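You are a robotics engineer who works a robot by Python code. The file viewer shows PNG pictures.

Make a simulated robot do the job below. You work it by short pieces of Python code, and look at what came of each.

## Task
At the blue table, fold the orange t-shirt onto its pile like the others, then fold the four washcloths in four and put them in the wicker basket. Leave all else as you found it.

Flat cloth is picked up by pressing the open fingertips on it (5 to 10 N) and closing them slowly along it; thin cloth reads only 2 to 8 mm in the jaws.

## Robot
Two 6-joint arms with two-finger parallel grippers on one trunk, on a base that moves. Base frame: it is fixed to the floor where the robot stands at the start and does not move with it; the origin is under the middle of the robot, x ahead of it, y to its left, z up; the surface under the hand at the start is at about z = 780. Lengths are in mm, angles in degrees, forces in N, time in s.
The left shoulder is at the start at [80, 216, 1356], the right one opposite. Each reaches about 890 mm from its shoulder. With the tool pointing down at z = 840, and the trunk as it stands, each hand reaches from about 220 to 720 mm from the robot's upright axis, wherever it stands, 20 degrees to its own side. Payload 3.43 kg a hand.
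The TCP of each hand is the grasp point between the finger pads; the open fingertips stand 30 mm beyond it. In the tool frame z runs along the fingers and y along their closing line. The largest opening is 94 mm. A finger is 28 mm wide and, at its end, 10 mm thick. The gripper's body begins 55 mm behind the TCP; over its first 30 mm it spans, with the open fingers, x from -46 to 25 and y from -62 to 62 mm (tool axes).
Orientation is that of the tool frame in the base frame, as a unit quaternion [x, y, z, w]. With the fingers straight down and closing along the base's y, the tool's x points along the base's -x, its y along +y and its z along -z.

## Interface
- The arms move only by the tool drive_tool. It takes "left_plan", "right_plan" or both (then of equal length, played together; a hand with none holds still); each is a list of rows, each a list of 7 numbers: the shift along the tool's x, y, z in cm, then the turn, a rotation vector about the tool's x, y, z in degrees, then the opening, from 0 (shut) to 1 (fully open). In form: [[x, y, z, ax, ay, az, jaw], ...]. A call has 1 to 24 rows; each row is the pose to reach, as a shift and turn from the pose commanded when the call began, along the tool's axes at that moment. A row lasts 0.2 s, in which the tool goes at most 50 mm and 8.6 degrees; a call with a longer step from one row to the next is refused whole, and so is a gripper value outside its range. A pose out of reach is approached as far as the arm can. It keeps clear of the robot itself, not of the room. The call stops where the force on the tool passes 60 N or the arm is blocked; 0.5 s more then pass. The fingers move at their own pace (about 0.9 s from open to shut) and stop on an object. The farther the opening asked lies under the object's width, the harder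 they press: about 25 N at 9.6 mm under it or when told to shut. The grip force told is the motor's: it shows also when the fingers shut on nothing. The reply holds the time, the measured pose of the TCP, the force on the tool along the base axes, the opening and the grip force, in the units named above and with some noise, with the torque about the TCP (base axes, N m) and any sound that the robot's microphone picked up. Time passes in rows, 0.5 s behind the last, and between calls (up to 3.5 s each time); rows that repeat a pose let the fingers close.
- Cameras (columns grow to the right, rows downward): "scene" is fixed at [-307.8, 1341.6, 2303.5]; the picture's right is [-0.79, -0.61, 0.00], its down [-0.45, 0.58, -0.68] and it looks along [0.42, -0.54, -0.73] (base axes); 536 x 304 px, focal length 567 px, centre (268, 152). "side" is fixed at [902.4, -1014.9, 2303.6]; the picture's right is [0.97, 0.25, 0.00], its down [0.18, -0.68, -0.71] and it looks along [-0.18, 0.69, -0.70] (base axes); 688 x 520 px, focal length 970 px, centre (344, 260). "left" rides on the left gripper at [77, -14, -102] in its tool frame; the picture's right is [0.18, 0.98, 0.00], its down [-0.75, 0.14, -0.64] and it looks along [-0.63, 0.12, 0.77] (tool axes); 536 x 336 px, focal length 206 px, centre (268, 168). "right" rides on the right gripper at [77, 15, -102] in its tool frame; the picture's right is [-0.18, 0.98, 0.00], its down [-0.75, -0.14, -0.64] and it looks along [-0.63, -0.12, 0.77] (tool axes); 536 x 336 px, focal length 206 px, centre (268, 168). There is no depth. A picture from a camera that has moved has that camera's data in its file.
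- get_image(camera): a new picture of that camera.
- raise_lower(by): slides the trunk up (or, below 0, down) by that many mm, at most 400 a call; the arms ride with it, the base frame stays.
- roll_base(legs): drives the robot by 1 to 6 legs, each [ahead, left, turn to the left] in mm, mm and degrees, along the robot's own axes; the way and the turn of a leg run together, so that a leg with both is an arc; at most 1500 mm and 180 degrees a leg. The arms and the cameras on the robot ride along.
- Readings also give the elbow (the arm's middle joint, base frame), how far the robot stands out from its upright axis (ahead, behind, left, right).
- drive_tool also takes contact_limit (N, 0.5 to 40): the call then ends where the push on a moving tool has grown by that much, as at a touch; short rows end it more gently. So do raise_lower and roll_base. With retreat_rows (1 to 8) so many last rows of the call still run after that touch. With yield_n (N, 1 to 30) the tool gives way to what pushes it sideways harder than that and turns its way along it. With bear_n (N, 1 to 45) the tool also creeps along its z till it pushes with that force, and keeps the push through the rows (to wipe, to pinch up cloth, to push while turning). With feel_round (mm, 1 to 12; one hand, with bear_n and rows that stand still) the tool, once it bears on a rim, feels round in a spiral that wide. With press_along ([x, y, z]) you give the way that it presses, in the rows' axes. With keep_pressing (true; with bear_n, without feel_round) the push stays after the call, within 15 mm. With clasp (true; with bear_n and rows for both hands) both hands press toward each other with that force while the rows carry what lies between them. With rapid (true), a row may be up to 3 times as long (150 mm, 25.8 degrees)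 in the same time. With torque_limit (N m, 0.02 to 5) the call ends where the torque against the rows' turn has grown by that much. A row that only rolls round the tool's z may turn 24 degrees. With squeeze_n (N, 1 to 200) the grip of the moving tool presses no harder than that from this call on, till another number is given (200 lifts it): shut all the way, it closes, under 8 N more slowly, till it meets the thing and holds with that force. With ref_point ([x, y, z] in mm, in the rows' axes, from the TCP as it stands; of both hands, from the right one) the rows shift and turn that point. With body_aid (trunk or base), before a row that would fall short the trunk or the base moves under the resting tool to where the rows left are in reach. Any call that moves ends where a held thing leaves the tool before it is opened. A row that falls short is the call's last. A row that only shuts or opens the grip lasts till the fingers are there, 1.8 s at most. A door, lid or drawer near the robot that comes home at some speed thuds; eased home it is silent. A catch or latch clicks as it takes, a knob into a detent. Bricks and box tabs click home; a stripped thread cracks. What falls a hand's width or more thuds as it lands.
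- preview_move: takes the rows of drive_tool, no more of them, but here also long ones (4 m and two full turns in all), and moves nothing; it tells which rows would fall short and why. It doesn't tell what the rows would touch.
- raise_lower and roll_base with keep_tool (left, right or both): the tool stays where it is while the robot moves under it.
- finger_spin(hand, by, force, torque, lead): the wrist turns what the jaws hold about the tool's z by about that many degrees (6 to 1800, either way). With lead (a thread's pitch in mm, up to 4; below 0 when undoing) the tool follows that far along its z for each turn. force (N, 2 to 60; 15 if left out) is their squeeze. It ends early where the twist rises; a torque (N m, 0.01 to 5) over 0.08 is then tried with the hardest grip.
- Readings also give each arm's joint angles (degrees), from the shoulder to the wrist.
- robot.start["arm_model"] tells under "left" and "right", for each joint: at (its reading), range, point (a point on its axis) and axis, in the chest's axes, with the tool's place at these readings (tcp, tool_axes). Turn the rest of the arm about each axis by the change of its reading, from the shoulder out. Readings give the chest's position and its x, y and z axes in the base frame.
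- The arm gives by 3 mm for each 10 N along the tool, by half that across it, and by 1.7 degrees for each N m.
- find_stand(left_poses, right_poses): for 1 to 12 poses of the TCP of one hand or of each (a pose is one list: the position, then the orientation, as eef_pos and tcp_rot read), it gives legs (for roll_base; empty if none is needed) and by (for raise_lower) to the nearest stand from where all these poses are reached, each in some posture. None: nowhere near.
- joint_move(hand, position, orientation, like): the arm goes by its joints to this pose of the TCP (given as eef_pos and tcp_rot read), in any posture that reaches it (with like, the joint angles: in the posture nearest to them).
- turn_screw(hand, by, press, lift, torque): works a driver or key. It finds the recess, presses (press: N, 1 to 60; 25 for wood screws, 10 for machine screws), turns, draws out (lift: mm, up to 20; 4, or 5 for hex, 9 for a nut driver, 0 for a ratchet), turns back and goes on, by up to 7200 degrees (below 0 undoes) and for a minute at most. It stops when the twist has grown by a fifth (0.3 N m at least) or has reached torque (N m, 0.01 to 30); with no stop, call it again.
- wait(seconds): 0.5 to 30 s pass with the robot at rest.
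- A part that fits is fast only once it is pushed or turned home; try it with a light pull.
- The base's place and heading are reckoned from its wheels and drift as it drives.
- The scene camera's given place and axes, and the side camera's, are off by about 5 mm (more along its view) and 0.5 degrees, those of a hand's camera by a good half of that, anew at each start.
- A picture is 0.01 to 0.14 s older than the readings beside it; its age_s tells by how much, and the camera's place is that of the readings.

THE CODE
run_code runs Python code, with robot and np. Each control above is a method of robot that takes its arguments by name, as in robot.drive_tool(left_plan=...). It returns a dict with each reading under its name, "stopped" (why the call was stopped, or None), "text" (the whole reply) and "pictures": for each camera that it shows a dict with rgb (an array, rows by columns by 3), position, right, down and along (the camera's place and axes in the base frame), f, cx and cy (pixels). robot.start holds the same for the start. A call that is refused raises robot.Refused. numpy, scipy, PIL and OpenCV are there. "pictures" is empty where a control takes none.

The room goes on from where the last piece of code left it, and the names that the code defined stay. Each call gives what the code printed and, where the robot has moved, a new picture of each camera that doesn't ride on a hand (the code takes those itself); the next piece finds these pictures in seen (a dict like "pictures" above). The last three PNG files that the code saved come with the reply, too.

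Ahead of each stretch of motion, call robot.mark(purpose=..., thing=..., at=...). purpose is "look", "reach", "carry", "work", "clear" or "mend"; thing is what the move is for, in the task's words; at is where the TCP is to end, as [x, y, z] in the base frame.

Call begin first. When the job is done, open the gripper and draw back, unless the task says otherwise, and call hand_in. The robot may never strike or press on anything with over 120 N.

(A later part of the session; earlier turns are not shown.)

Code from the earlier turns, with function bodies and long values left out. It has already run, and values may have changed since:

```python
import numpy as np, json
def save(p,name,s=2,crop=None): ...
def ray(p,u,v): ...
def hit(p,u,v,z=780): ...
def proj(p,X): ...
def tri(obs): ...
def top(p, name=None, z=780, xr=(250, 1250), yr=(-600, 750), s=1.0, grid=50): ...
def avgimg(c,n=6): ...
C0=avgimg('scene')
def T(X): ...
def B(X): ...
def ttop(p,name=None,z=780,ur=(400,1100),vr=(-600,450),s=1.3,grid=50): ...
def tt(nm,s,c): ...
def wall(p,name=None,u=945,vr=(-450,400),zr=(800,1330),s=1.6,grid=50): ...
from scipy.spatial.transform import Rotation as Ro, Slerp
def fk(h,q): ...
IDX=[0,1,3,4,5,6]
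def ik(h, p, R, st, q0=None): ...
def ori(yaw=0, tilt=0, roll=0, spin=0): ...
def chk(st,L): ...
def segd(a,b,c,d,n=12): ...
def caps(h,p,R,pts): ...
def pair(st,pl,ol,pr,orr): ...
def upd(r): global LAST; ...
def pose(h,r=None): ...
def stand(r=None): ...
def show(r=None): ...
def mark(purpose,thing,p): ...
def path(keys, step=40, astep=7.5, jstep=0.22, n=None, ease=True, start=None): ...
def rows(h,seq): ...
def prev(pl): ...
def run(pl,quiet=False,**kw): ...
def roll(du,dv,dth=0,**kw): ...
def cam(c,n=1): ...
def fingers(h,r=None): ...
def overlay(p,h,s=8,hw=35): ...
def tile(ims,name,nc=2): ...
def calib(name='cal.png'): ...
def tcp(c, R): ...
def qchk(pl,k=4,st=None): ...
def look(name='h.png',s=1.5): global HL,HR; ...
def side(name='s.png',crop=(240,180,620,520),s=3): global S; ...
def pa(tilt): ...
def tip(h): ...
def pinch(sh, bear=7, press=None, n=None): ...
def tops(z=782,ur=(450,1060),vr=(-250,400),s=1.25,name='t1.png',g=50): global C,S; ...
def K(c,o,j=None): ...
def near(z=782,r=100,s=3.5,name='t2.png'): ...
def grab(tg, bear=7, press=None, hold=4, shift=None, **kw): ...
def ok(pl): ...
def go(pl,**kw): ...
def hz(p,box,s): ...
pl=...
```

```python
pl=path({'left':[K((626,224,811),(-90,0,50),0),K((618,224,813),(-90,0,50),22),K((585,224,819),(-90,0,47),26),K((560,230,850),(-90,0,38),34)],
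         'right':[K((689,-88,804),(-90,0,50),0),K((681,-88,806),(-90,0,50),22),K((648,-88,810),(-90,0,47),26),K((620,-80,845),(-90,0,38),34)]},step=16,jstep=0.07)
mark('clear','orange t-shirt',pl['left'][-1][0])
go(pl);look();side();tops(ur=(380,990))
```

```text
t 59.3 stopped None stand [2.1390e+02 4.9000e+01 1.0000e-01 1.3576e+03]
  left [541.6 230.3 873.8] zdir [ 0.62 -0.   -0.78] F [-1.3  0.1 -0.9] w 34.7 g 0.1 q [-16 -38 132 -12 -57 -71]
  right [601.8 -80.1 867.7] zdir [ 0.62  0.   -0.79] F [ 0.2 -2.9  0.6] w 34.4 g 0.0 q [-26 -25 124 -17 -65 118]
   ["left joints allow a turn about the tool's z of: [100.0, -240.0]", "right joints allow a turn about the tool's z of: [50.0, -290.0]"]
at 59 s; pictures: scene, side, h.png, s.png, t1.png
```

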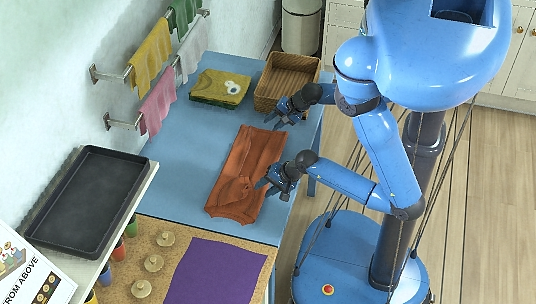

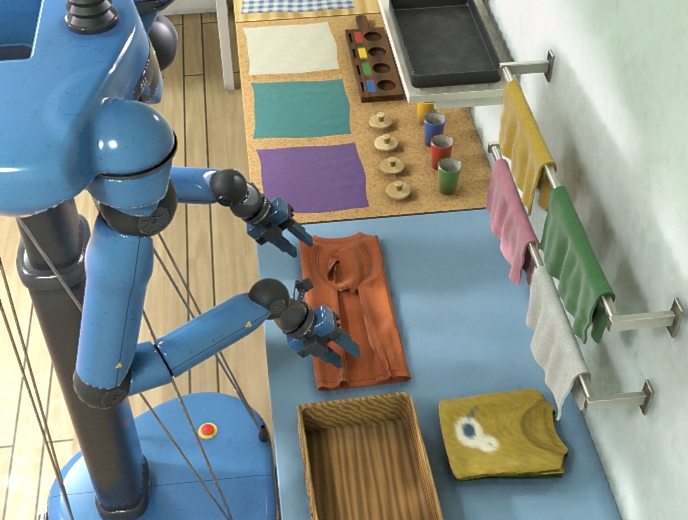

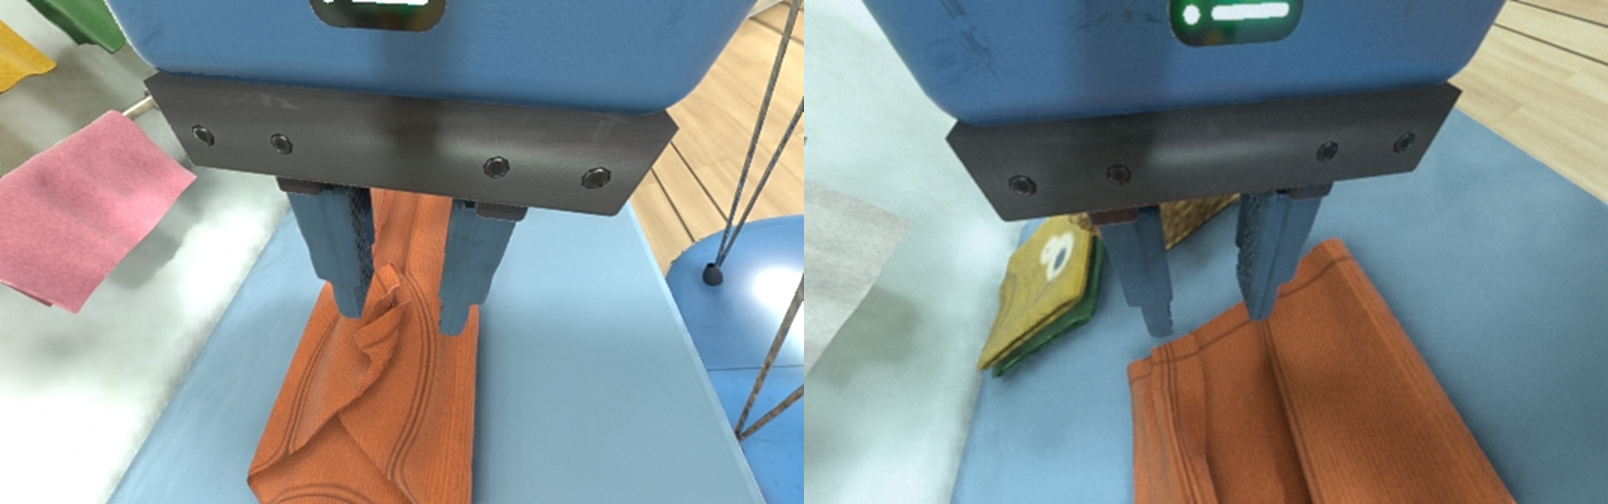

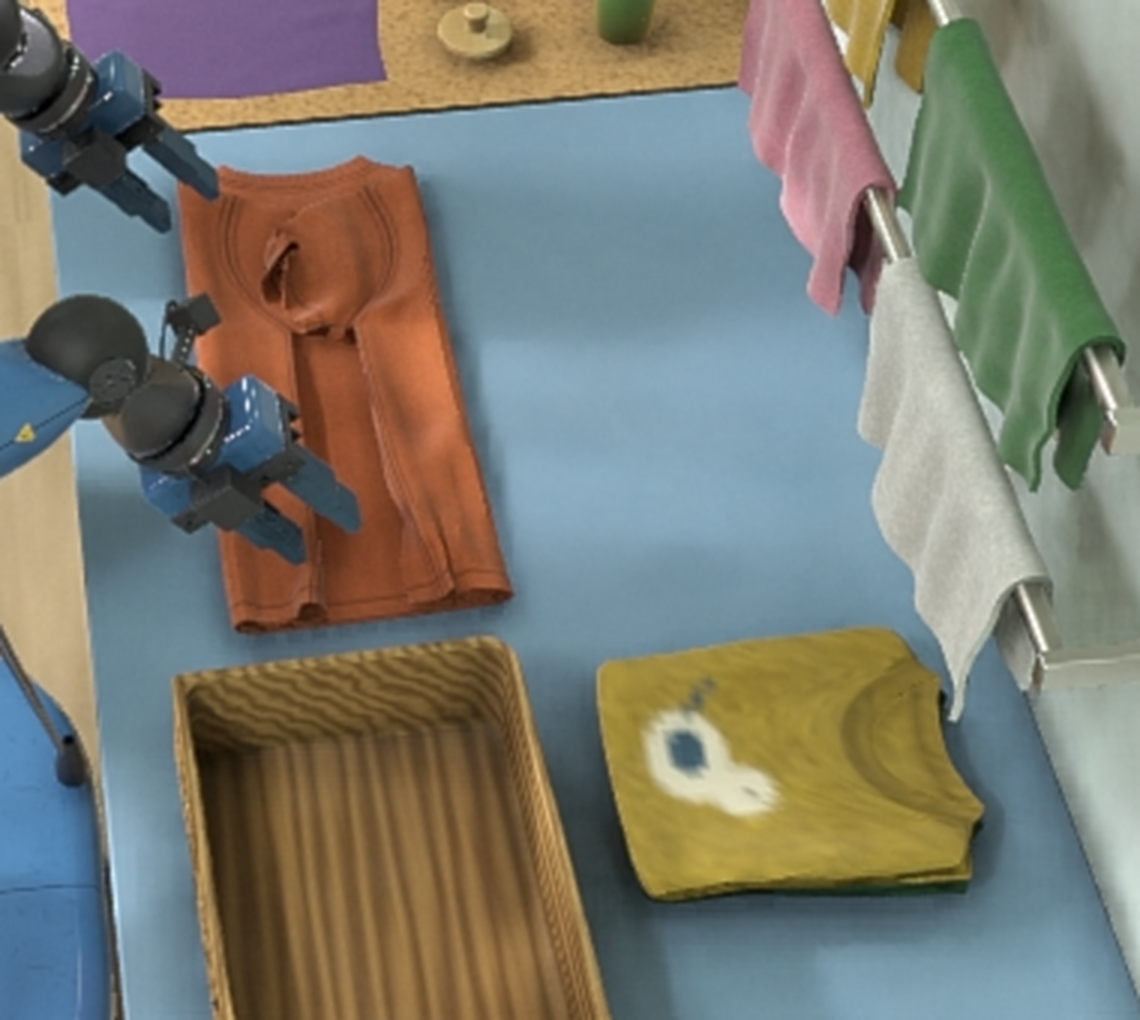

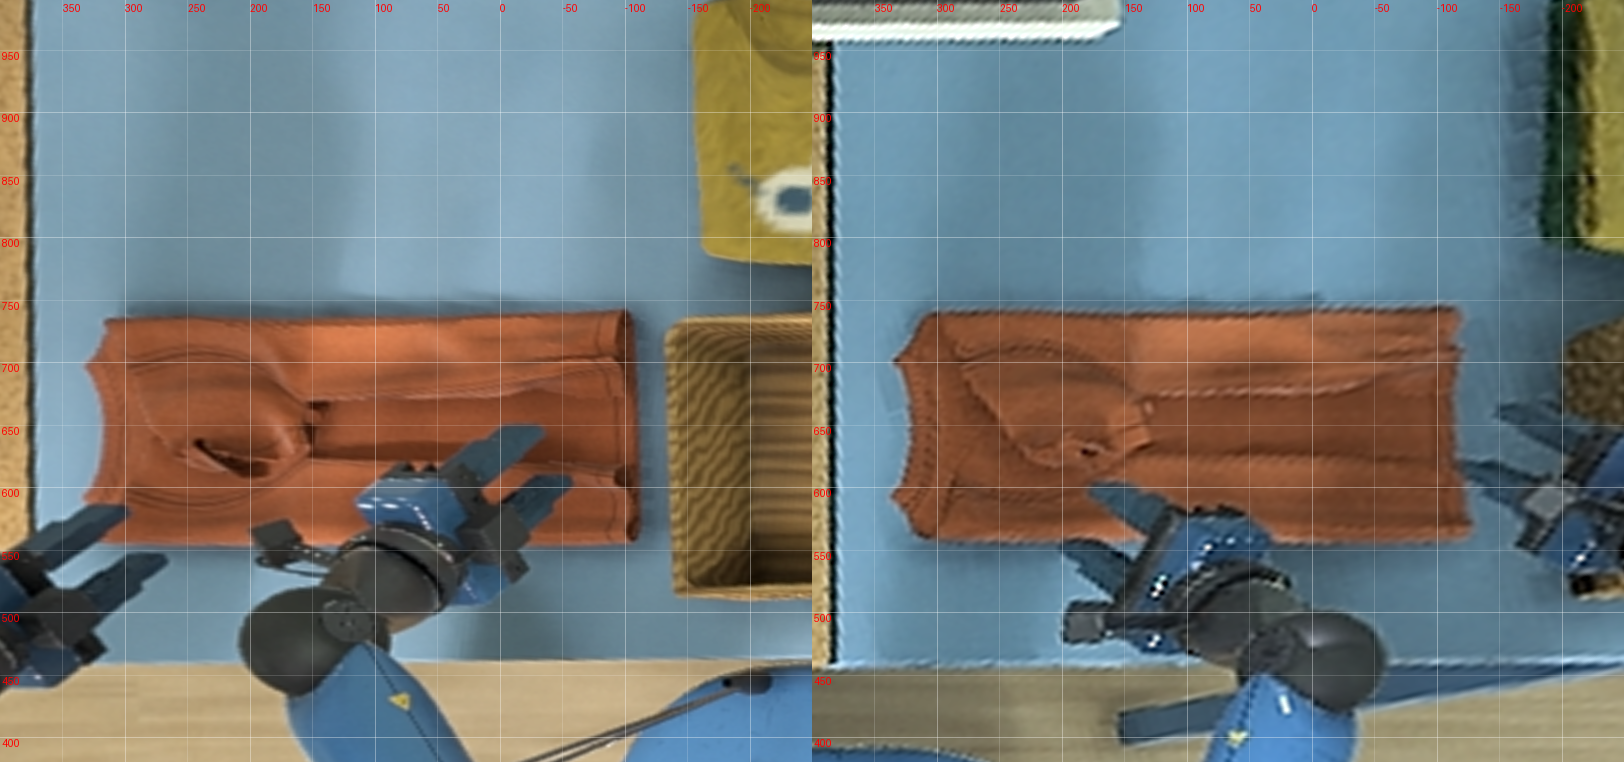

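```python
def ori2(roll,tilt,yaw=0): return Ro.from_euler('x',roll,degrees=True).as_matrix()@ori(yaw,tilt)
def K2(c,roll,tilt,j=None,yaw=0):
    R=ori2(roll,tilt,yaw);sx=np.clip(np.sin(np.radians(tilt))*8,-1,1)*14
    return (np.array(c,float)-R@np.array([sx,0,30.]),R,j)
def caps(h,p,R,pts):
    p=np.array(p,float);cy=-14 if h=='left' else 15
    w=lambda x:p+R@np.array(x,float)
    return [(pts[1],pts[3],50),(pts[3],pts[5],38),(pts[5],w([0,0,-130]),37),(w([-10,-24,-80]),w([-10,24,-80]),38),(w([-50,0,-100]),w([-50,0,-130]),20),(w([30,0,-145]),w([85,cy,-108]),20),(w([0,0,-55]),w([0,0,15]),20)]
def body(st):
    Rc=Ro.from_euler('z',st[2],degrees=True).as_matrix();o=np.array([st[0],st[1],0]);w=lambda x:o+Rc@np.array(x,float)
    return [(w([0,0,300]),w([0,0,1300]),70),(w([224,107,284]),w([60,30,1400]),5),(w([224,-107,284]),w([60,-30,1400]),5)]
def pr2(st,kl,kr,v=False):
    ql,el,Pl=ik('left',kl[0],kl[1],st);qr,er,Pr=ik('right',kr[0],kr[1],st)
    A=caps('left',kl[0],kl[1],Pl);Bc=caps('right',kr[0],kr[1],Pr)
    D=[(segd(a,b,c,e)-r1-r2,i,j) for i,(a,b,r1) in enumerate(A) for j,(c,e,r2) in enumerate(Bc)]
    db=min(segd(a,b,c,e,20)-r1-r2 for a,b,r1 in A+Bc for c,e,r2 in body(st))
    d=min(D)
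    return dict(e=(round(el),round(er)),d=(round(d[0]),d[1],d[2]),body=round(db),ql=ql[IDX].round().astype(int).tolist(),qr=qr[IDX].round().astype(int).tolist())
st=stand()
for s in [st,(st[0],130,0,st[3]),(st[0],130,-20,st[3]),(st[0],200,-25,st[3])]:
    print(np.round(s))
    for tl,tr in [(0,20),(0,30),(0,40),(-10,20),(-10,30),(-15,15),(-20,20)]:
        print('  ',tl,tr,pr2(s,K2((718,298,784),0,tl),K2((573,298,784),0,tr)))
```

```text
[ 214.   49.    0. 1358.]
   0 20 {'e': (0, 0), 'd': (-65, 1, 1), 'body': -7, 'ql': [4, 11, 87, 0, -98, -4], 'qr': [-65, 26, 63, -18, -81, 67]}
   0 30 {'e': (0, 0), 'd': (-62, 1, 1), 'body': -25, 'ql': [4, 11, 87, 0, -98, -4], 'qr': [-69, 24, 65, -29, -78, 73]}
   0 40 {'e': (0, 0), 'd': (-48, 0, 1), 'body': -38, 'ql': [4, 11, 87, 0, -98, -4], 'qr': [-73, 22, 63, -39, -76, 80]}
   -10 20 {'e': (0, 0), 'd': (-63, 1, 1), 'body': -7, 'ql': [4, 16, 81, -1, -106, -4], 'qr': [-65, 26, 63, -18, -81, 67]}
   -10 30 {'e': (0, 0), 'd': (-55, 1, 1), 'body': -25, 'ql': [4, 16, 81, -1, -106, -4], 'qr': [-69, 24, 65, -29, -78, 73]}
   -15 15 {'e': (0, 0), 'd': (-63, 1, 1), 'body': 0, 'ql': [4, 19, 75, -1, -109, -4], 'qr': [-63, 28, 62, -13, -83, 64]}
   -20 20 {'e': (0, 0), 'd': (-53, 1, 1), 'body': -7, 'ql': [4, 23, 69, -1, -111, -4], 'qr': [-65, 26, 63, -18, -81, 67]}
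[ 214.  130.    0. 1358.]
   0 20 {'e': (0, 0), 'd': (-51, 1, 1), 'body': 5, 'ql': [-6, 11, 87, 0, -98, 6], 'qr': [-61, 13, 83, -17, -86, 61]}
   0 30 {'e': (0, 0), 'd': (-41, 1, 1), 'body': -9, 'ql': [-6, 11, 87, 0, -98, 6], 'qr': [-66, 10, 84, -27, -82, 67]}
   0 40 {'e': (0, 0), 'd': (-28, 0, 1), 'body': -24, 'ql': [-6, 11, 87, 0, -98, 6], 'qr': [-70, 8, 82, -38, -78, 74]}
   -10 20 {'e': (0, 0), 'd': (-49, 1, 1), 'body': 5, 'ql': [-6, 16, 81, 1, -106, 6], 'qr': [-61, 13, 83, -17, -86, 61]}
   -10 30 {'e': (0, 0), 'd': (-35, 1, 1), 'body': -9, 'ql': [-6, 16, 81, 1, -106, 6], 'qr': [-66, 10, 84, -27, -82, 67]}
   -15 15 {'e': (0, 0), 'd': (-49, 1, 1), 'body': 6, 'ql': [-6, 19, 75, 2, -109, 6], 'qr': [-59, 15, 81, -13, -88, 58]}
   -20 20 {'e': (0, 0), 'd': (-37, 1, 1), 'body': 5, 'ql': [-6, 23, 68, 2, -111, 6], 'qr': [-61, 13, 83, -17, -86, 61]}
[ 214.  130.  -20. 1358.]
   0 20 {'e': (0, 0), 'd': (-67, 1, 2), 'body': -39, 'ql': [19, 0, 101, 0, -101, 1], 'qr': [-74, 23, 69, -16, -80, 55]}
   0 30 {'e': (0, 0), 'd': (-63, 1, 1), 'body': -35, 'ql': [19, 0, 101, 0, -101, 1], 'qr': [-78, 19, 72, -26, -75, 61]}
   0 40 {'e': (0, 0), 'd': (-50, 1, 1), 'body': -30, 'ql': [19, 0, 101, 0, -101, 1], 'qr': [-81, 16, 72, -37, -71, 68]}
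   -10 20 {'e': (0, 0), 'd': (-68, 1, 2), 'body': -39, 'ql': [19, 4, 96, 0, -110, 1], 'qr': [-74, 23, 69, -16, -80, 55]}
   -10 30 {'e': (0, 0), 'd': (-61, 1, 1), 'body': -35, 'ql': [19, 4, 96, 0, -110, 1], 'qr': [-78, 19, 72, -26, -75, 61]}
   -15 15 {'e': (0, 0), 'd': (-68, 1, 2), 'body': -28, 'ql': [19, 7, 91, 0, -114, 1], 'qr': [-72, 25, 66, -12, -82, 53]}
   -20 20 {'e': (7, 0), 'd': (-61, 1, 2), 'body': -39, 'ql': [19, 10, 86, 0, -115, 1], 'qr': [-74, 23, 69, -16, -80, 55]}
[ 214.  200.  -25. 1358.]
   0 20 {'e': (0, 0), 'd': (-36, 1, 2), 'body': -12, 'ql': [14, -1, 102, 0, -101, 11], 'qr': [-71, 15, 80, -15, -81, 47]}
   0 30 {'e': (0, 0), 'd': (-28, 1, 1), 'body': -24, 'ql': [14, -1, 102, 0, -101, 11], 'qr': [-75, 11, 83, -23, -75, 53]}
   0 40 {'e': (0, 0), 'd': (-20, 0, 1), 'body': -29, 'ql': [14, -1, 102, 0, -101, 11], 'qr': [-79, 8, 83, -34, -69, 60]}
   -10 20 {'e': (0, 0), 'd': (-35, 1, 2), 'body': -12, 'ql': [15, 3, 98, 2, -110, 10], 'qr': [-71, 15, 80, -15, -81, 47]}
   -10 30 {'e': (0, 0), 'd': (-27, 1, 1), 'body': -24, 'ql': [15, 3, 98, 2, -110, 10], 'qr': [-75, 11, 83, -23, -75, 53]}
   -15 15 {'e': (0, 0), 'd': (-37, 1, 2), 'body': -19, 'ql': [16, 6, 93, 3, -114, 10], 'qr': [-70, 18, 77, -11, -84, 45]}
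   -20 20 {'e': (8, 0), 'd': (-32, 1, 2), 'body': -12, 'ql': [16, 8, 89, 3, -115, 10], 'qr': [-71, 15, 80, -15, -81, 47]}
at 59 s; pictures: none, as the robot has not moved
```

```python
for s in [st,(st[0],70,0,st[3]),(st[0],50,0,1320)]:
    print(np.round(s))
    for tn,tf in [(20,0),(25,5),(30,10),(35,15),(40,20)]:
        print('  ',tn,tf,pr2(s,K2((573,298,784),0,tn),K2((718,298,784),0,tf)))
arc=[((283,784),0),((245,865),8),((180,925),16),((108,942),24),((30,915),34),((-30,860),43),((-58,815),50)]
for s in [st,(st[0],-60,0,st[3]),(st[0],-130,0,st[3]),(st[0],-190,0,st[3])]:
    print(np.round(s))
    for (v,z),ro in arc:
        print('  ',v,z,ro,pr2(s,K2((573,v,z),ro,32),K2((718,v,z),ro,10)))
```

```text
[ 214.   49.    0. 1358.]
   20 0 {'e': (0, 23), 'd': (7, 4, 5), 'body': 67, 'ql': [9, -23, 119, 3, -77, -9], 'qr': [-48, 55, 13, 0, -63, 48]}
   25 5 {'e': (0, 18), 'd': (19, 4, 5), 'body': 65, 'ql': [10, -26, 120, 4, -70, -10], 'qr': [-48, 55, 13, -4, -61, 50]}
   30 10 {'e': (0, 12), 'd': (26, 4, 5), 'body': 63, 'ql': [11, -29, 120, 6, -62, -12], 'qr': [-49, 55, 13, -9, -59, 53]}
   35 15 {'e': (0, 4), 'd': (27, 3, 5), 'body': 59, 'ql': [12, -31, 120, 8, -55, -15], 'qr': [-51, 54, 13, -14, -57, 57]}
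   40 20 {'e': (0, 0), 'd': (26, 3, 5), 'body': 50, 'ql': [13, -34, 119, 12, -47, -19], 'qr': [-52, 49, 22, -18, -60, 60]}
[ 214.   70.    0. 1358.]
   20 0 {'e': (0, 13), 'd': (7, 4, 5), 'body': 70, 'ql': [3, -23, 120, 1, -77, -3], 'qr': [-46, 55, 13, 0, -65, 46]}
   25 5 {'e': (0, 8), 'd': (19, 4, 5), 'body': 68, 'ql': [4, -26, 120, 2, -69, -4], 'qr': [-47, 55, 13, -4, -62, 49]}
   30 10 {'e': (0, 2), 'd': (26, 4, 5), 'body': 65, 'ql': [4, -29, 121, 2, -62, -5], 'qr': [-48, 54, 13, -9, -60, 52]}
   35 15 {'e': (0, 0), 'd': (27, 3, 5), 'body': 54, 'ql': [5, -32, 120, 3, -54, -6], 'qr': [-50, 45, 30, -12, -66, 54]}
   40 20 {'e': (0, 0), 'd': (26, 3, 5), 'body': 49, 'ql': [5, -34, 119, 5, -45, -7], 'qr': [-51, 41, 38, -17, -67, 56]}
[ 214.   50.    0. 1320.]
   20 0 {'e': (0, 10), 'd': (7, 4, 5), 'body': 62, 'ql': [9, -22, 126, 3, -84, -8], 'qr': [-48, 58, 13, 0, -69, 48]}
   25 5 {'e': (0, 5), 'd': (19, 4, 5), 'body': 60, 'ql': [10, -26, 127, 4, -77, -10], 'qr': [-48, 58, 13, -4, -66, 50]}
   30 10 {'e': (0, 0), 'd': (26, 4, 5), 'body': 54, 'ql': [11, -29, 127, 6, -69, -11], 'qr': [-49, 53, 22, -8, -69, 52]}
   35 15 {'e': (0, 0), 'd': (27, 3, 5), 'body': 48, 'ql': [12, -32, 127, 8, -61, -13], 'qr': [-51, 47, 35, -12, -72, 54]}
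   40 20 {'e': (0, 0), 'd': (26, 3, 5), 'body': 39, 'ql': [13, -35, 126, 11, -53, -17], 'qr': [-52, 43, 41, -17, -72, 56]}
[ 214.   49.    0. 1358.]
   283 784 0 {'e': (0, 4), 'd': (30, 4, 5), 'body': 65, 'ql': [6, -30, 120, 4, -59, -7], 'qr': [-48, 54, 13, -9, -60, 52]}
   245 865 8 {'e': (0, 0), 'd': (30, 4, 5), 'body': 60, 'ql': [-16, -29, 134, -16, -76, 14], 'qr': [-44, 33, 67, -1, -88, 44]}
   180 925 16 {'e': (0, 0), 'd': (30, 4, 5), 'body': 65, 'ql': [-40, -18, 137, -32, -100, 25], 'qr': [-35, 25, 91, 7, -98, 39]}
   108 942 24 {'e': (0, 0), 'd': (27, 4, 1), 'body': 24, 'ql': [-55, -5, 127, -43, -113, 27], 'qr': [-24, 18, 104, 17, -101, 33]}
   30 915 34 {'e': (6, 0), 'd': (-4, 2, 1), 'body': 3, 'ql': [-65, 6, 105, -50, -115, 33], 'qr': [-9, 10, 105, 31, -96, 21]}
   -30 860 43 {'e': (0, 0), 'd': (-71, 1, 1), 'body': -19, 'ql': [-69, 18, 76, -50, -113, 43], 'qr': [3, 7, 95, 43, -91, 6]}
   -58 815 50 {'e': (0, 0), 'd': (-38, 1, 1), 'body': -21, 'ql': [-71, 29, 47, -48, -107, 54], 'qr': [10, 8, 82, 51, -88, -7]}
[ 214.  -60.    0. 1358.]
   283 784 0 {'e': (0, 63), 'd': (30, 4, 5), 'body': 32, 'ql': [37, -23, 116, 20, -68, -41], 'qr': [-54, 56, 12, -9, -52, 58]}
   245 865 8 {'e': (0, 0), 'd': (30, 4, 5), 'body': 56, 'ql': [20, -28, 134, 4, -73, -22], 'qr': [-51, 57, 22, -3, -67, 52]}
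   180 925 16 {'e': (0, 0), 'd': (30, 4, 5), 'body': 60, 'ql': [-11, -27, 143, -19, -86, 3], 'qr': [-45, 36, 72, 4, -90, 47]}
   108 942 24 {'e': (0, 0), 'd': (30, 4, 5), 'body': 70, 'ql': [-38, -19, 139, -38, -103, 17], 'qr': [-36, 26, 91, 13, -94, 42]}
   30 915 34 {'e': (0, 0), 'd': (30, 4, 5), 'body': 23, 'ql': [-55, -8, 121, -49, -111, 26], 'qr': [-24, 15, 99, 26, -89, 32]}
   -30 860 43 {'e': (0, 0), 'd': (-8, 1, 1), 'body': -5, 'ql': [-63, 2, 98, -52, -112, 35], 'qr': [-12, 8, 93, 39, -81, 17]}
   -58 815 50 {'e': (0, 0), 'd': (-14, 1, 1), 'body': -15, 'ql': [-66, 9, 77, -53, -110, 43], 'qr': [-6, 7, 83, 49, -76, 4]}
[ 214. -130.    0. 1358.]
   283 784 0 {'e': (0, 105), 'd': (30, 4, 5), 'body': 44, 'ql': [50, -16, 111, 25, -75, -52], 'qr': [-57, 57, 12, -9, -47, 61]}
   245 865 8 {'e': (0, 38), 'd': (30, 4, 5), 'body': 35, 'ql': [38, -22, 130, 14, -78, -40], 'qr': [-54, 62, 13, -4, -56, 57]}
   180 925 16 {'e': (0, 0), 'd': (30, 4, 5), 'body': 56, 'ql': [13, -27, 143, -6, -81, -18], 'qr': [-49, 47, 52, 3, -80, 51]}
   108 942 24 {'e': (0, 0), 'd': (30, 4, 5), 'body': 63, 'ql': [-20, -25, 143, -30, -92, 5], 'qr': [-42, 33, 79, 10, -88, 46]}
   30 915 34 {'e': (0, 0), 'd': (30, 4, 5), 'body': 47, 'ql': [-46, -17, 129, -47, -104, 20], 'qr': [-32, 20, 91, 22, -83, 38]}
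   -30 860 43 {'e': (0, 0), 'd': (26, 1, 1), 'body': 10, 'ql': [-57, -8, 108, -53, -107, 31], 'qr': [-21, 11, 89, 36, -74, 24]}
   -58 815 50 {'e': (0, 0), 'd': (17, 1, 1), 'body': 0, 'ql': [-61, -1, 90, -55, -107, 38], 'qr': [-15, 9, 80, 47, -68, 10]}
[ 214. -190.    0. 1358.]
   283 784 0 {'e': (0, 144), 'd': (30, 4, 5), 'body': 38, 'ql': [57, -8, 104, 27, -79, -58], 'qr': [-59, 58, 13, -9, -44, 63]}
   245 865 8 {'e': (0, 75), 'd': (30, 4, 5), 'body': 45, 'ql': [49, -15, 125, 19, -82, -49], 'qr': [-57, 62, 13, -4, -50, 59]}
   180 925 16 {'e': (0, 3), 'd': (30, 4, 5), 'body': 45, 'ql': [30, -23, 140, 4, -82, -34], 'qr': [-53, 66, 13, 2, -60, 53]}
   108 942 24 {'e': (0, 0), 'd': (30, 4, 5), 'body': 60, 'ql': [-1, -27, 144, -21, -83, -10], 'qr': [-46, 40, 66, 9, -81, 49]}
   30 915 34 {'e': (0, 0), 'd': (30, 4, 5), 'body': 66, 'ql': [-34, -23, 134, -44, -94, 14], 'qr': [-38, 25, 83, 20, -79, 42]}
   -30 860 43 {'e': (0, 0), 'd': (30, 4, 5), 'body': 30, 'ql': [-50, -16, 114, -52, -101, 27], 'qr': [-29, 16, 83, 33, -69, 29]}
   -58 815 50 {'e': (0, 0), 'd': (30, 4, 5), 'body': 17, 'ql': [-55, -9, 98, -56, -103, 34], 'qr': [-23, 13, 76, 45, -62, 15]}
at 59 s; pictures: none, as the robot has not moved
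```

```python
def pchk(pl,st=None,k=2):
    st=st or stand();n=len(pl['left'])
    for i in sorted(set(list(range(0,n,k))+[n-1])): print(i,pl['left'][i][0].round(),pl['right'][i][0].round(),pr2(st,pl['left'][i],pl['right'][i]))
pl=path({'left':[K2((565,275,850),0,34,34,-40),K2((573,297,838),0,33,34,-3),K2((573,298,836),0,33,34)],
         'right':[K2((690,60,860),0,22,34,-50),K2((718,235,848),0,14,34,-8),K2((718,298,836),0,12,34)]},step=42)
pchk(pl);prev(pl)
```

```text
0 [544. 236. 876.] [612. -73. 872.] {'e': (0, 0), 'd': (148, 4, 5), 'body': 85, 'ql': [-7, -36, 133, -1, -62, -78], 'qr': [-27, -20, 123, -18, -74, 114]}
2 [548. 246. 879.] [632. -53. 880.] {'e': (0, 0), 'd': (148, 4, 5), 'body': 79, 'ql': [6, -32, 133, 14, -73, -83], 'qr': [-30, -10, 119, -20, -89, 107]}
4 [552. 257. 881.] [652. -26. 886.] {'e': (0, 0), 'd': (145, 4, 5), 'body': 65, 'ql': [16, -28, 131, 23, -82, -81], 'qr': [-33, -1, 112, -22, -100, 99]}
6 [557. 267. 882.] [671.   8. 891.] {'e': (0, 0), 'd': (135, 4, 5), 'body': 52, 'ql': [23, -26, 129, 29, -88, -74], 'qr': [-36, 8, 102, -23, -106, 91]}
8 [560. 277. 883.] [688.  50. 893.] {'e': (0, 0), 'd': (112, 3, 5), 'body': 47, 'ql': [26, -25, 128, 31, -89, -65], 'qr': [-39, 15, 94, -23, -107, 84]}
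10 [564. 285. 881.] [703.  97. 892.] {'e': (0, 0), 'd': (84, 3, 5), 'body': 48, 'ql': [25, -26, 129, 28, -84, -52], 'qr': [-41, 20, 86, -21, -103, 76]}
12 [567. 292. 876.] [715. 152. 888.] {'e': (0, 0), 'd': (56, 3, 5), 'body': 51, 'ql': [20, -29, 130, 20, -75, -36], 'qr': [-43, 25, 78, -17, -97, 66]}
14 [568. 296. 872.] [723. 209. 883.] {'e': (0, 0), 'd': (37, 3, 5), 'body': 54, 'ql': [15, -30, 130, 12, -69, -21], 'qr': [-46, 32, 67, -13, -91, 57]}
16 [568. 298. 870.] [725. 266. 875.] {'e': (0, 0), 'd': (27, 4, 5), 'body': 56, 'ql': [12, -30, 130, 8, -67, -14], 'qr': [-48, 41, 50, -10, -83, 53]}
17 [568. 298. 869.] [725. 298. 868.] {'e': (0, 0), 'd': (30, 4, 5), 'body': 56, 'ql': [11, -31, 130, 7, -67, -12], 'qr': [-50, 48, 35, -9, -75, 52]}
N 18 left hand would fall short: row 7, 8, 9, 10, 11, 12, 13, 14, 15, 16, 17, 18 (row 7: the arm would meet the robot's body; short by 7.0 mm and 9.0 degrees; another posture of the arm reaches the last pose; with body_aid the robot looks for a place from which the rows are in reach)
at 59 s; pictures: scene, side
```

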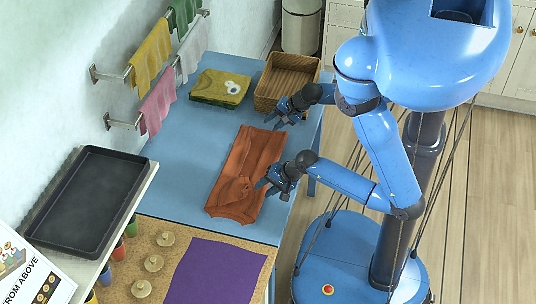

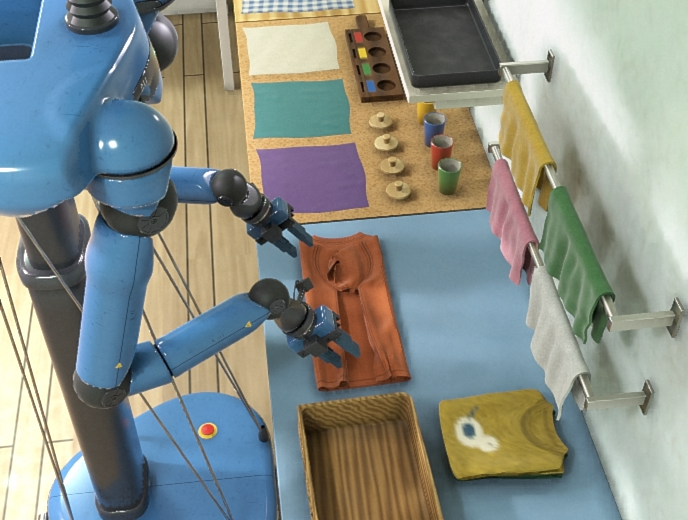

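```python
def KS(c,tilt,spin,j=None,roll=0):
    R=Ro.from_euler('x',roll,degrees=True).as_matrix()@ori(0,tilt,0,spin);return (np.array(c,float)-R@np.array([14*np.cos(np.radians(spin))*np.clip(tilt/7,-1,1),0,30.]),R,j)
pl=path({'left':[KS((565,262,850),35,48,34),KS((573,293,839),33,8,34),KS((573,298,836),33,0,34)],
         'right':[KS((680,60,860),24,50,34),KS((716,235,848),14,10,34),KS((718,298,836),12,0,34)]},step=42)
prev(pl)
def emu(keys,d):
    kw={h+'_plan':rows(h,[(k[0]-np.array(dd),k[1],0.3) for k,dd in zip(ks,d)]) for h,ks in keys.items()}
    print(robot.preview_move(**kw)['text'])
arc=[((298,836),0),((298,784),0),((245,865),8),((180,925),16),((115,942),22)]
arc2=[((115,942),22)]*3+[((35,915),32),((-25,862),41),((-55,820),47),((-110,825),47)]
for dv in (-200,-240,-280):
    d=[(0,0,0)]+[(0,0,-40)]*4+[(0,dv/3,-40),(0,dv*2/3,-40)]+[(0,dv,-40)]*5
    emu({'left':[K2((573,v,z),ro,33) for (v,z),ro in arc+arc2],'right':[K2((718,v,z),ro,12) for (v,z),ro in arc+arc2]},d)
```

```text
N 15 every row is in reach
left hand would fall short: row 5, 7, 8, 12 (row 5: joint 5 at its end (1 is at the shoulder); short by 13.0 mm and 1.0 degrees; no clear posture reaches the last pose from here; it does with the base 0.0 mm ahead and -100.0 to the left; it does with the tool turned by [-28.0, 2.0, -11.0] degrees about the base axes; with body_aid the robot looks for a place from which the rows are in reach)
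left hand would fall short: row 5, 7, 8 (row 5: joint 5 at its end (1 is at the shoulder); short by 13.0 mm and 1.0 degrees; no clear posture reaches the last pose from here; it does with the base -71.0 mm ahead and -71.0 to the left; it does with the tool turned by [-14.0, 1.0, -6.0] degrees about the base axes; with body_aid the robot looks for a place from which the rows are in reach)
left hand would fall short: row 5, 7, 8, 9 (row 5: joint 5 at its end (1 is at the shoulder); short by 13.0 mm and 1.0 degrees; another posture of the arm reaches the last pose; with body_aid the robot looks for a place from which the rows are in reach)
right hand would fall short: row 8 (row 8: the arm would meet the other arm; short by 15.0 mm and 0.0 degrees; another posture of the arm reaches the last pose; with body_aid the robot looks for a place from which the rows are in reach)
at 59 s; pictures: scene, side
```

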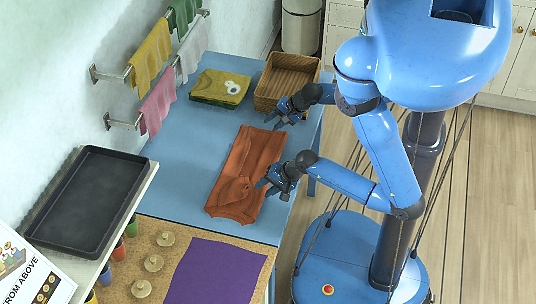

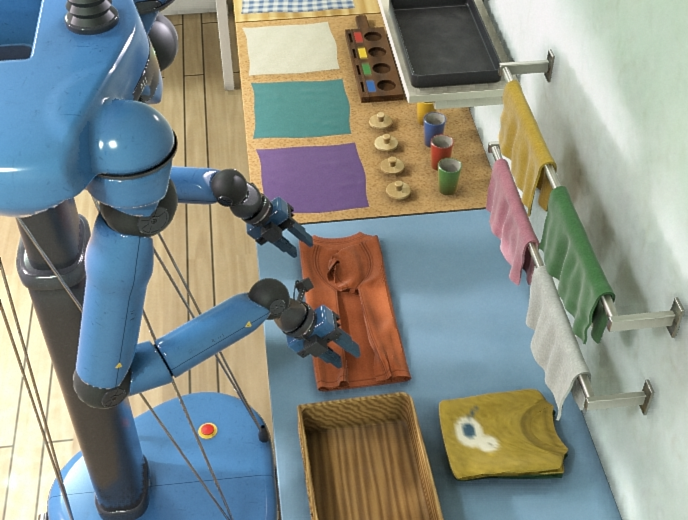

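```python
seq=[((298,836),0,33,12,0,0),((298,784),0,33,12,0,-40),((292,835),0,33,12,0,10),((250,880),6,30,9,0,10),((185,928),13,27,6,0,10),((115,942),19,26,5,0,10)]
for dv in (-210,-240,-270):
    s2=seq+[((115,942),19,26,5,dv*f,10) for f in (.25,.5,.75,1)]+[((35,915),31,28,7,dv,10),((-25,862),41,30,9,dv,10),((-55,820),47,31,10,dv,10),((-100,825),45,31,10,dv,10)]
    emu({'left':[K2((573,v,z),ro,tn) for (v,z),ro,tn,tf,a,b in s2],'right':[K2((718,v,z),ro,tf) for (v,z),ro,tn,tf,a,b in s2]},[(0,a,b) for *_,a,b in s2])
    print('--')
```

```text
left hand would fall short: row 14 (row 14: the arm would meet the robot's body; short by 8.0 mm and 0.0 degrees; no clear posture reaches the last pose from here; it does with the base 0.0 mm ahead and -100.0 to the left; it does with the tool turned by [-7.0, -7.0, -11.0] degrees about the base axes; with body_aid the robot looks for a place from which the rows are in reach)
--
every row is in reach
--
every row is in reach
--
at 59 s; pictures: scene, side
```

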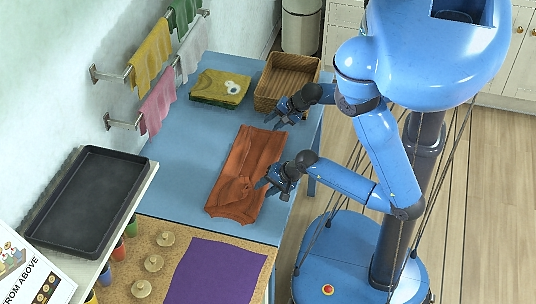

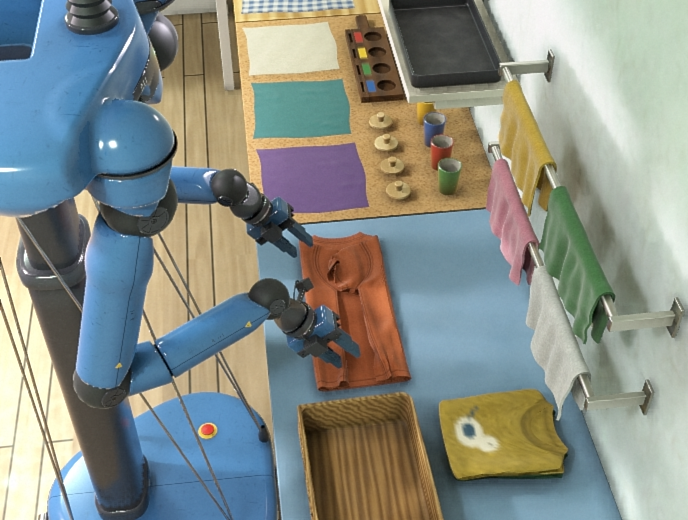

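```python
print('drawers foot',T(hit(C0,1330/3,305/3,0)).round(),T(hit(C0,1590/3,350/3,0)).round(),'leg',T(hit(C0,935/3,590/3,0)).round())
pl=path({'left':[KS((565,262,852),35,48,34),KS((570,293,843),33,8,34),KS((570,298,841),33,0,34)],
         'right':[KS((680,60,860),24,50,34),KS((716,235,850),14,10,34),KS((718,298,841),12,0,34)]},step=42)
mark('reach','orange t-shirt',(565,298,834))
go(pl,quiet=True)
upd(robot.raise_lower(by=-40));show();look();near(786)
```

```text
drawers foot [  -91. -1407.     0.] [ -593. -1417.     0.] leg [ 505. -467.    0.]
t 64.0 stopped None stand [2.1370e+02 4.8900e+01 1.0000e-01 1.3181e+03]
  left [565.2 298.3 833.7] zdir [ 0.54  0.   -0.84] F [-1.2 -0.2 -0.9] w 34.7 g 0.2 q [ 12 -31 131   7 -67 -13]
  right [725.5 297.9 833.5] zdir [ 0.21  0.   -0.98] F [-1.4 -1.1  1.7] w 34.4 g 0.1 q [-50  48  36  -9 -76  52]
at 64 s; pictures: scene, side, h.png, t2.png
```

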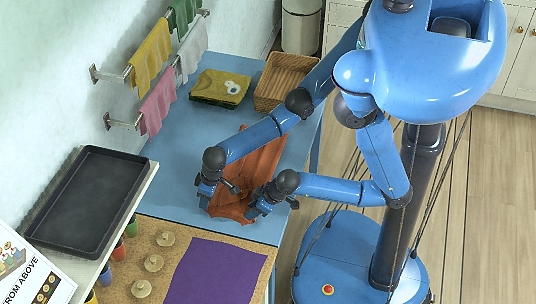

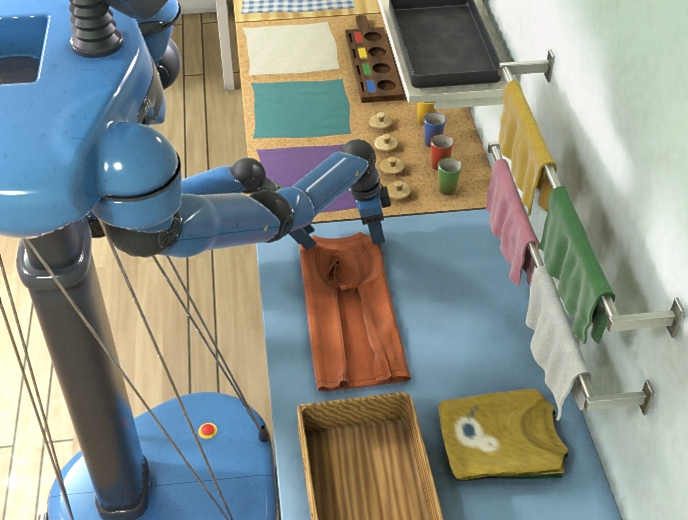

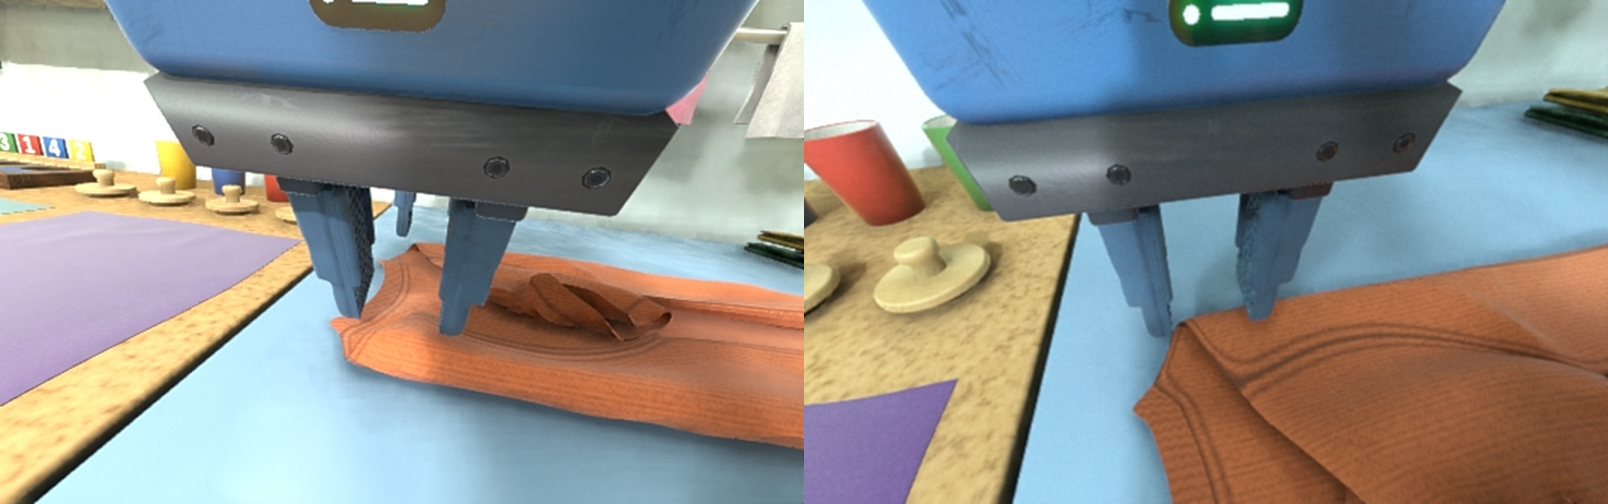

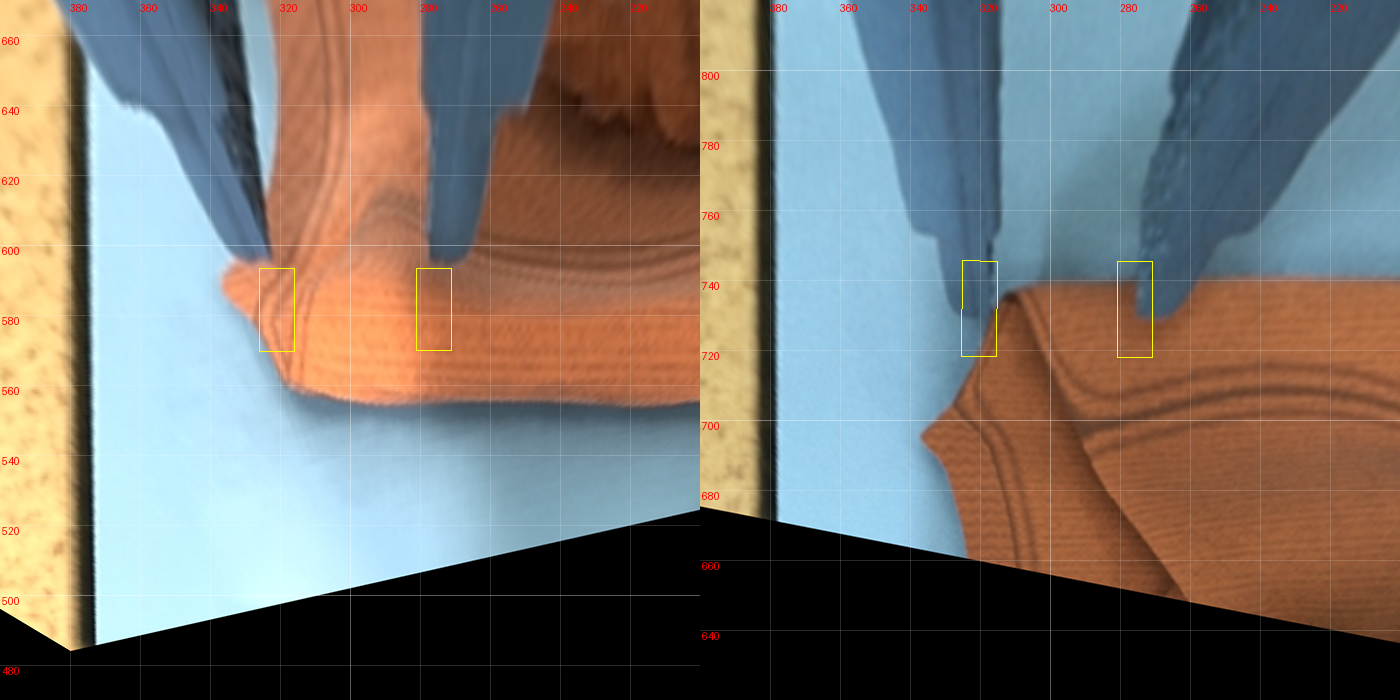

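```python
mark('work','orange t-shirt',(567,294,817))
grab({'left':K2((571,294,788),-2,33),'right':K2((715,291,788),-2,12)},bear=8,press=pa(22),hold=5,shift={'left':(0,1,0),'right':(0,4,0)})
print(tip('left'),tip('right'));look();side()
```

```text
t 68.0 stopped None stand [2.1270e+02 4.7400e+01 1.0000e-01 1.3181e+03]
  left [568.3 294.7 816.9] zdir [ 0.55 -0.04 -0.83] F [-1.7 -1.   7.8] w 6.4 g 7.4 q [ 14 -31 127  10 -65 -15]
  right [720.9 296.2 815.7] zdir [ 0.21 -0.04 -0.98] F [-1.3 -2.6  8.7] w 6.2 g 6.0 q [-51  52  24 -12 -71  54]
   ["left joints allow a turn about the tool's z of: [150.0, -180.0]", "right joints allow a turn about the tool's z of: [110.0, -220.0]"]
[573.08920033 293.39050056 784.1754957 ] [713.57928009 294.93518422 783.44227504]
at 68 s; pictures: scene, side, h.png, s.png
```

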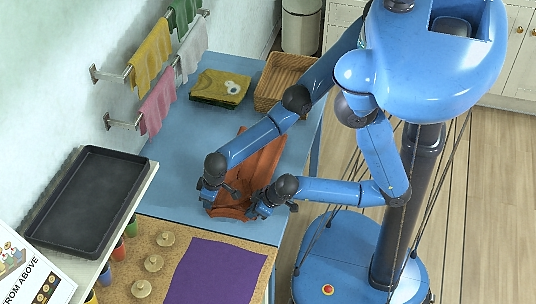

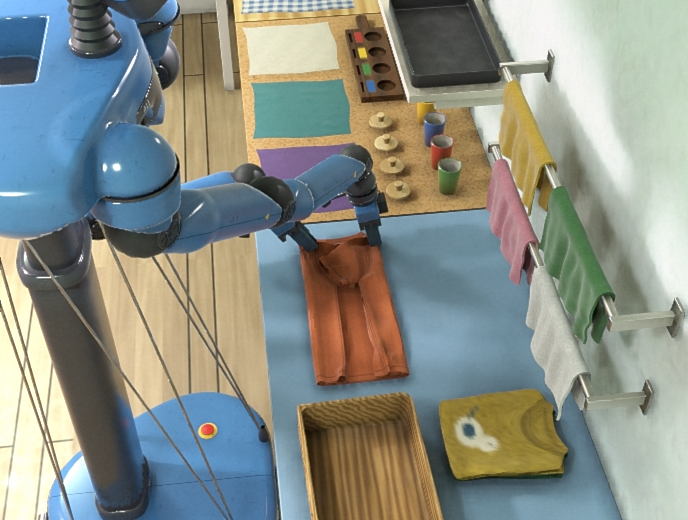

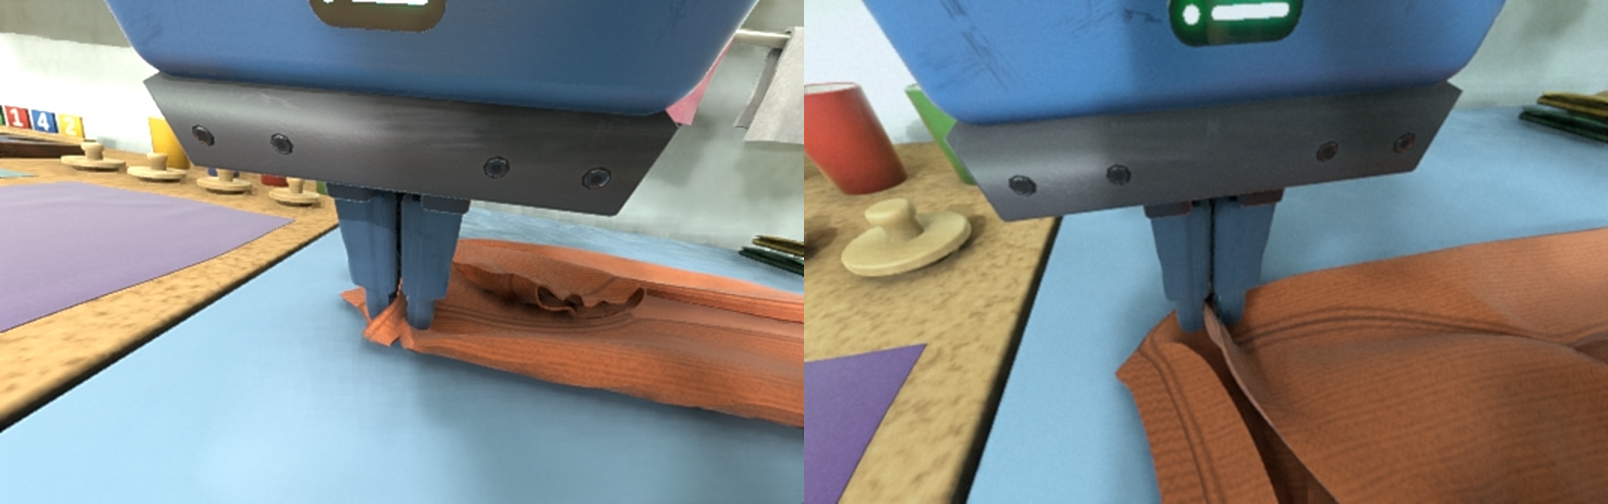

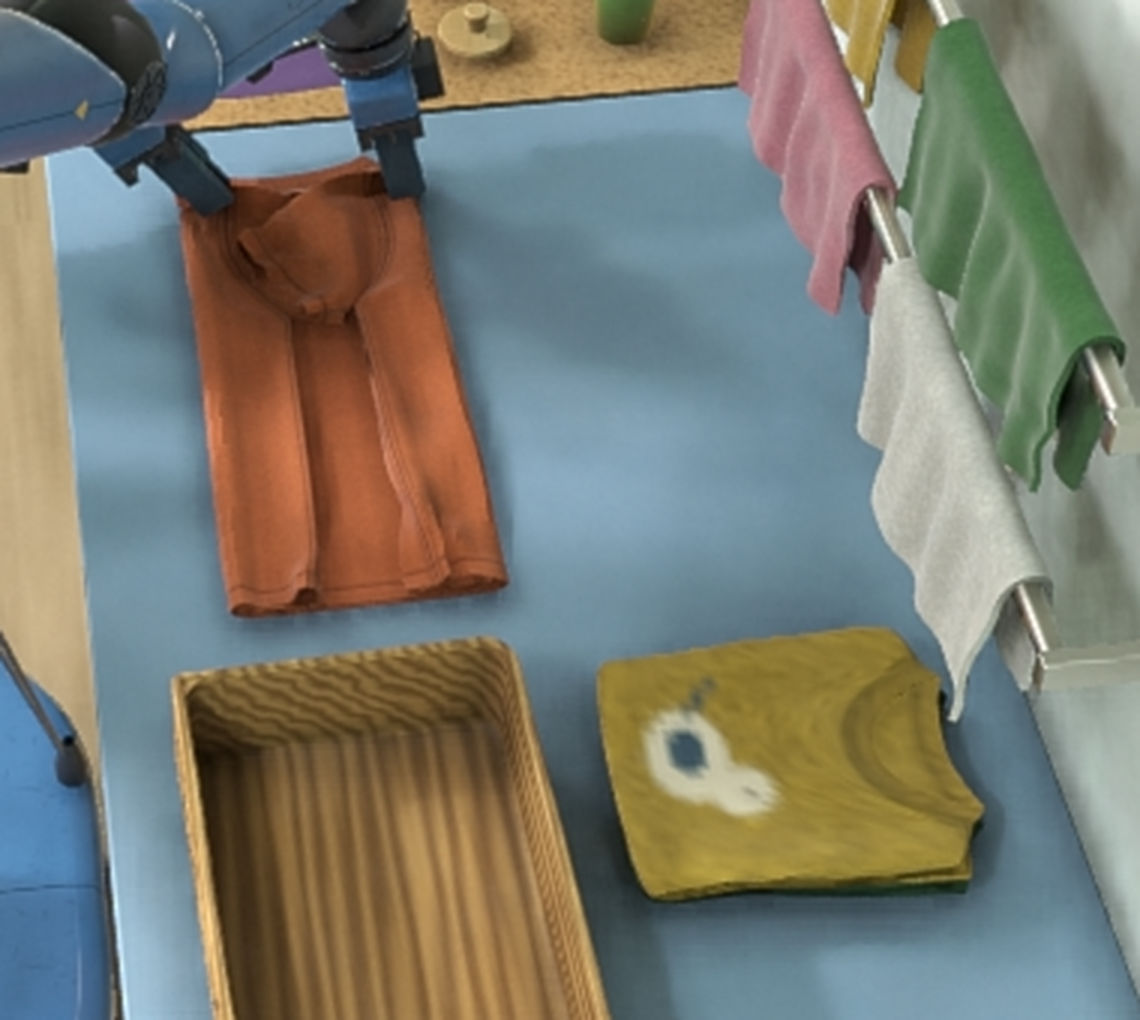

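```python
mark('work','orange t-shirt',(567,294,867))
upd(robot.raise_lower(by=50));show();look();tops(ur=(380,990))
```

```text
t 69.4 stopped None stand [2.1420e+02 4.9000e+01 1.0000e-01 1.3679e+03]
  left [568.7 295.6 862.1] zdir [ 0.54 -0.03 -0.84] F [-1.3 -1.6  0.4] w 4.5 g 25.0 q [ 13 -31 127   9 -64 -14]
  right [721.1 295.9 861.9] zdir [ 0.21 -0.04 -0.98] F [-2.3 -0.7  2. ] w 5.6 g 4.5 q [-51  52  25 -11 -71  54]
at 69 s; pictures: scene, side, h.png, t1.png
```

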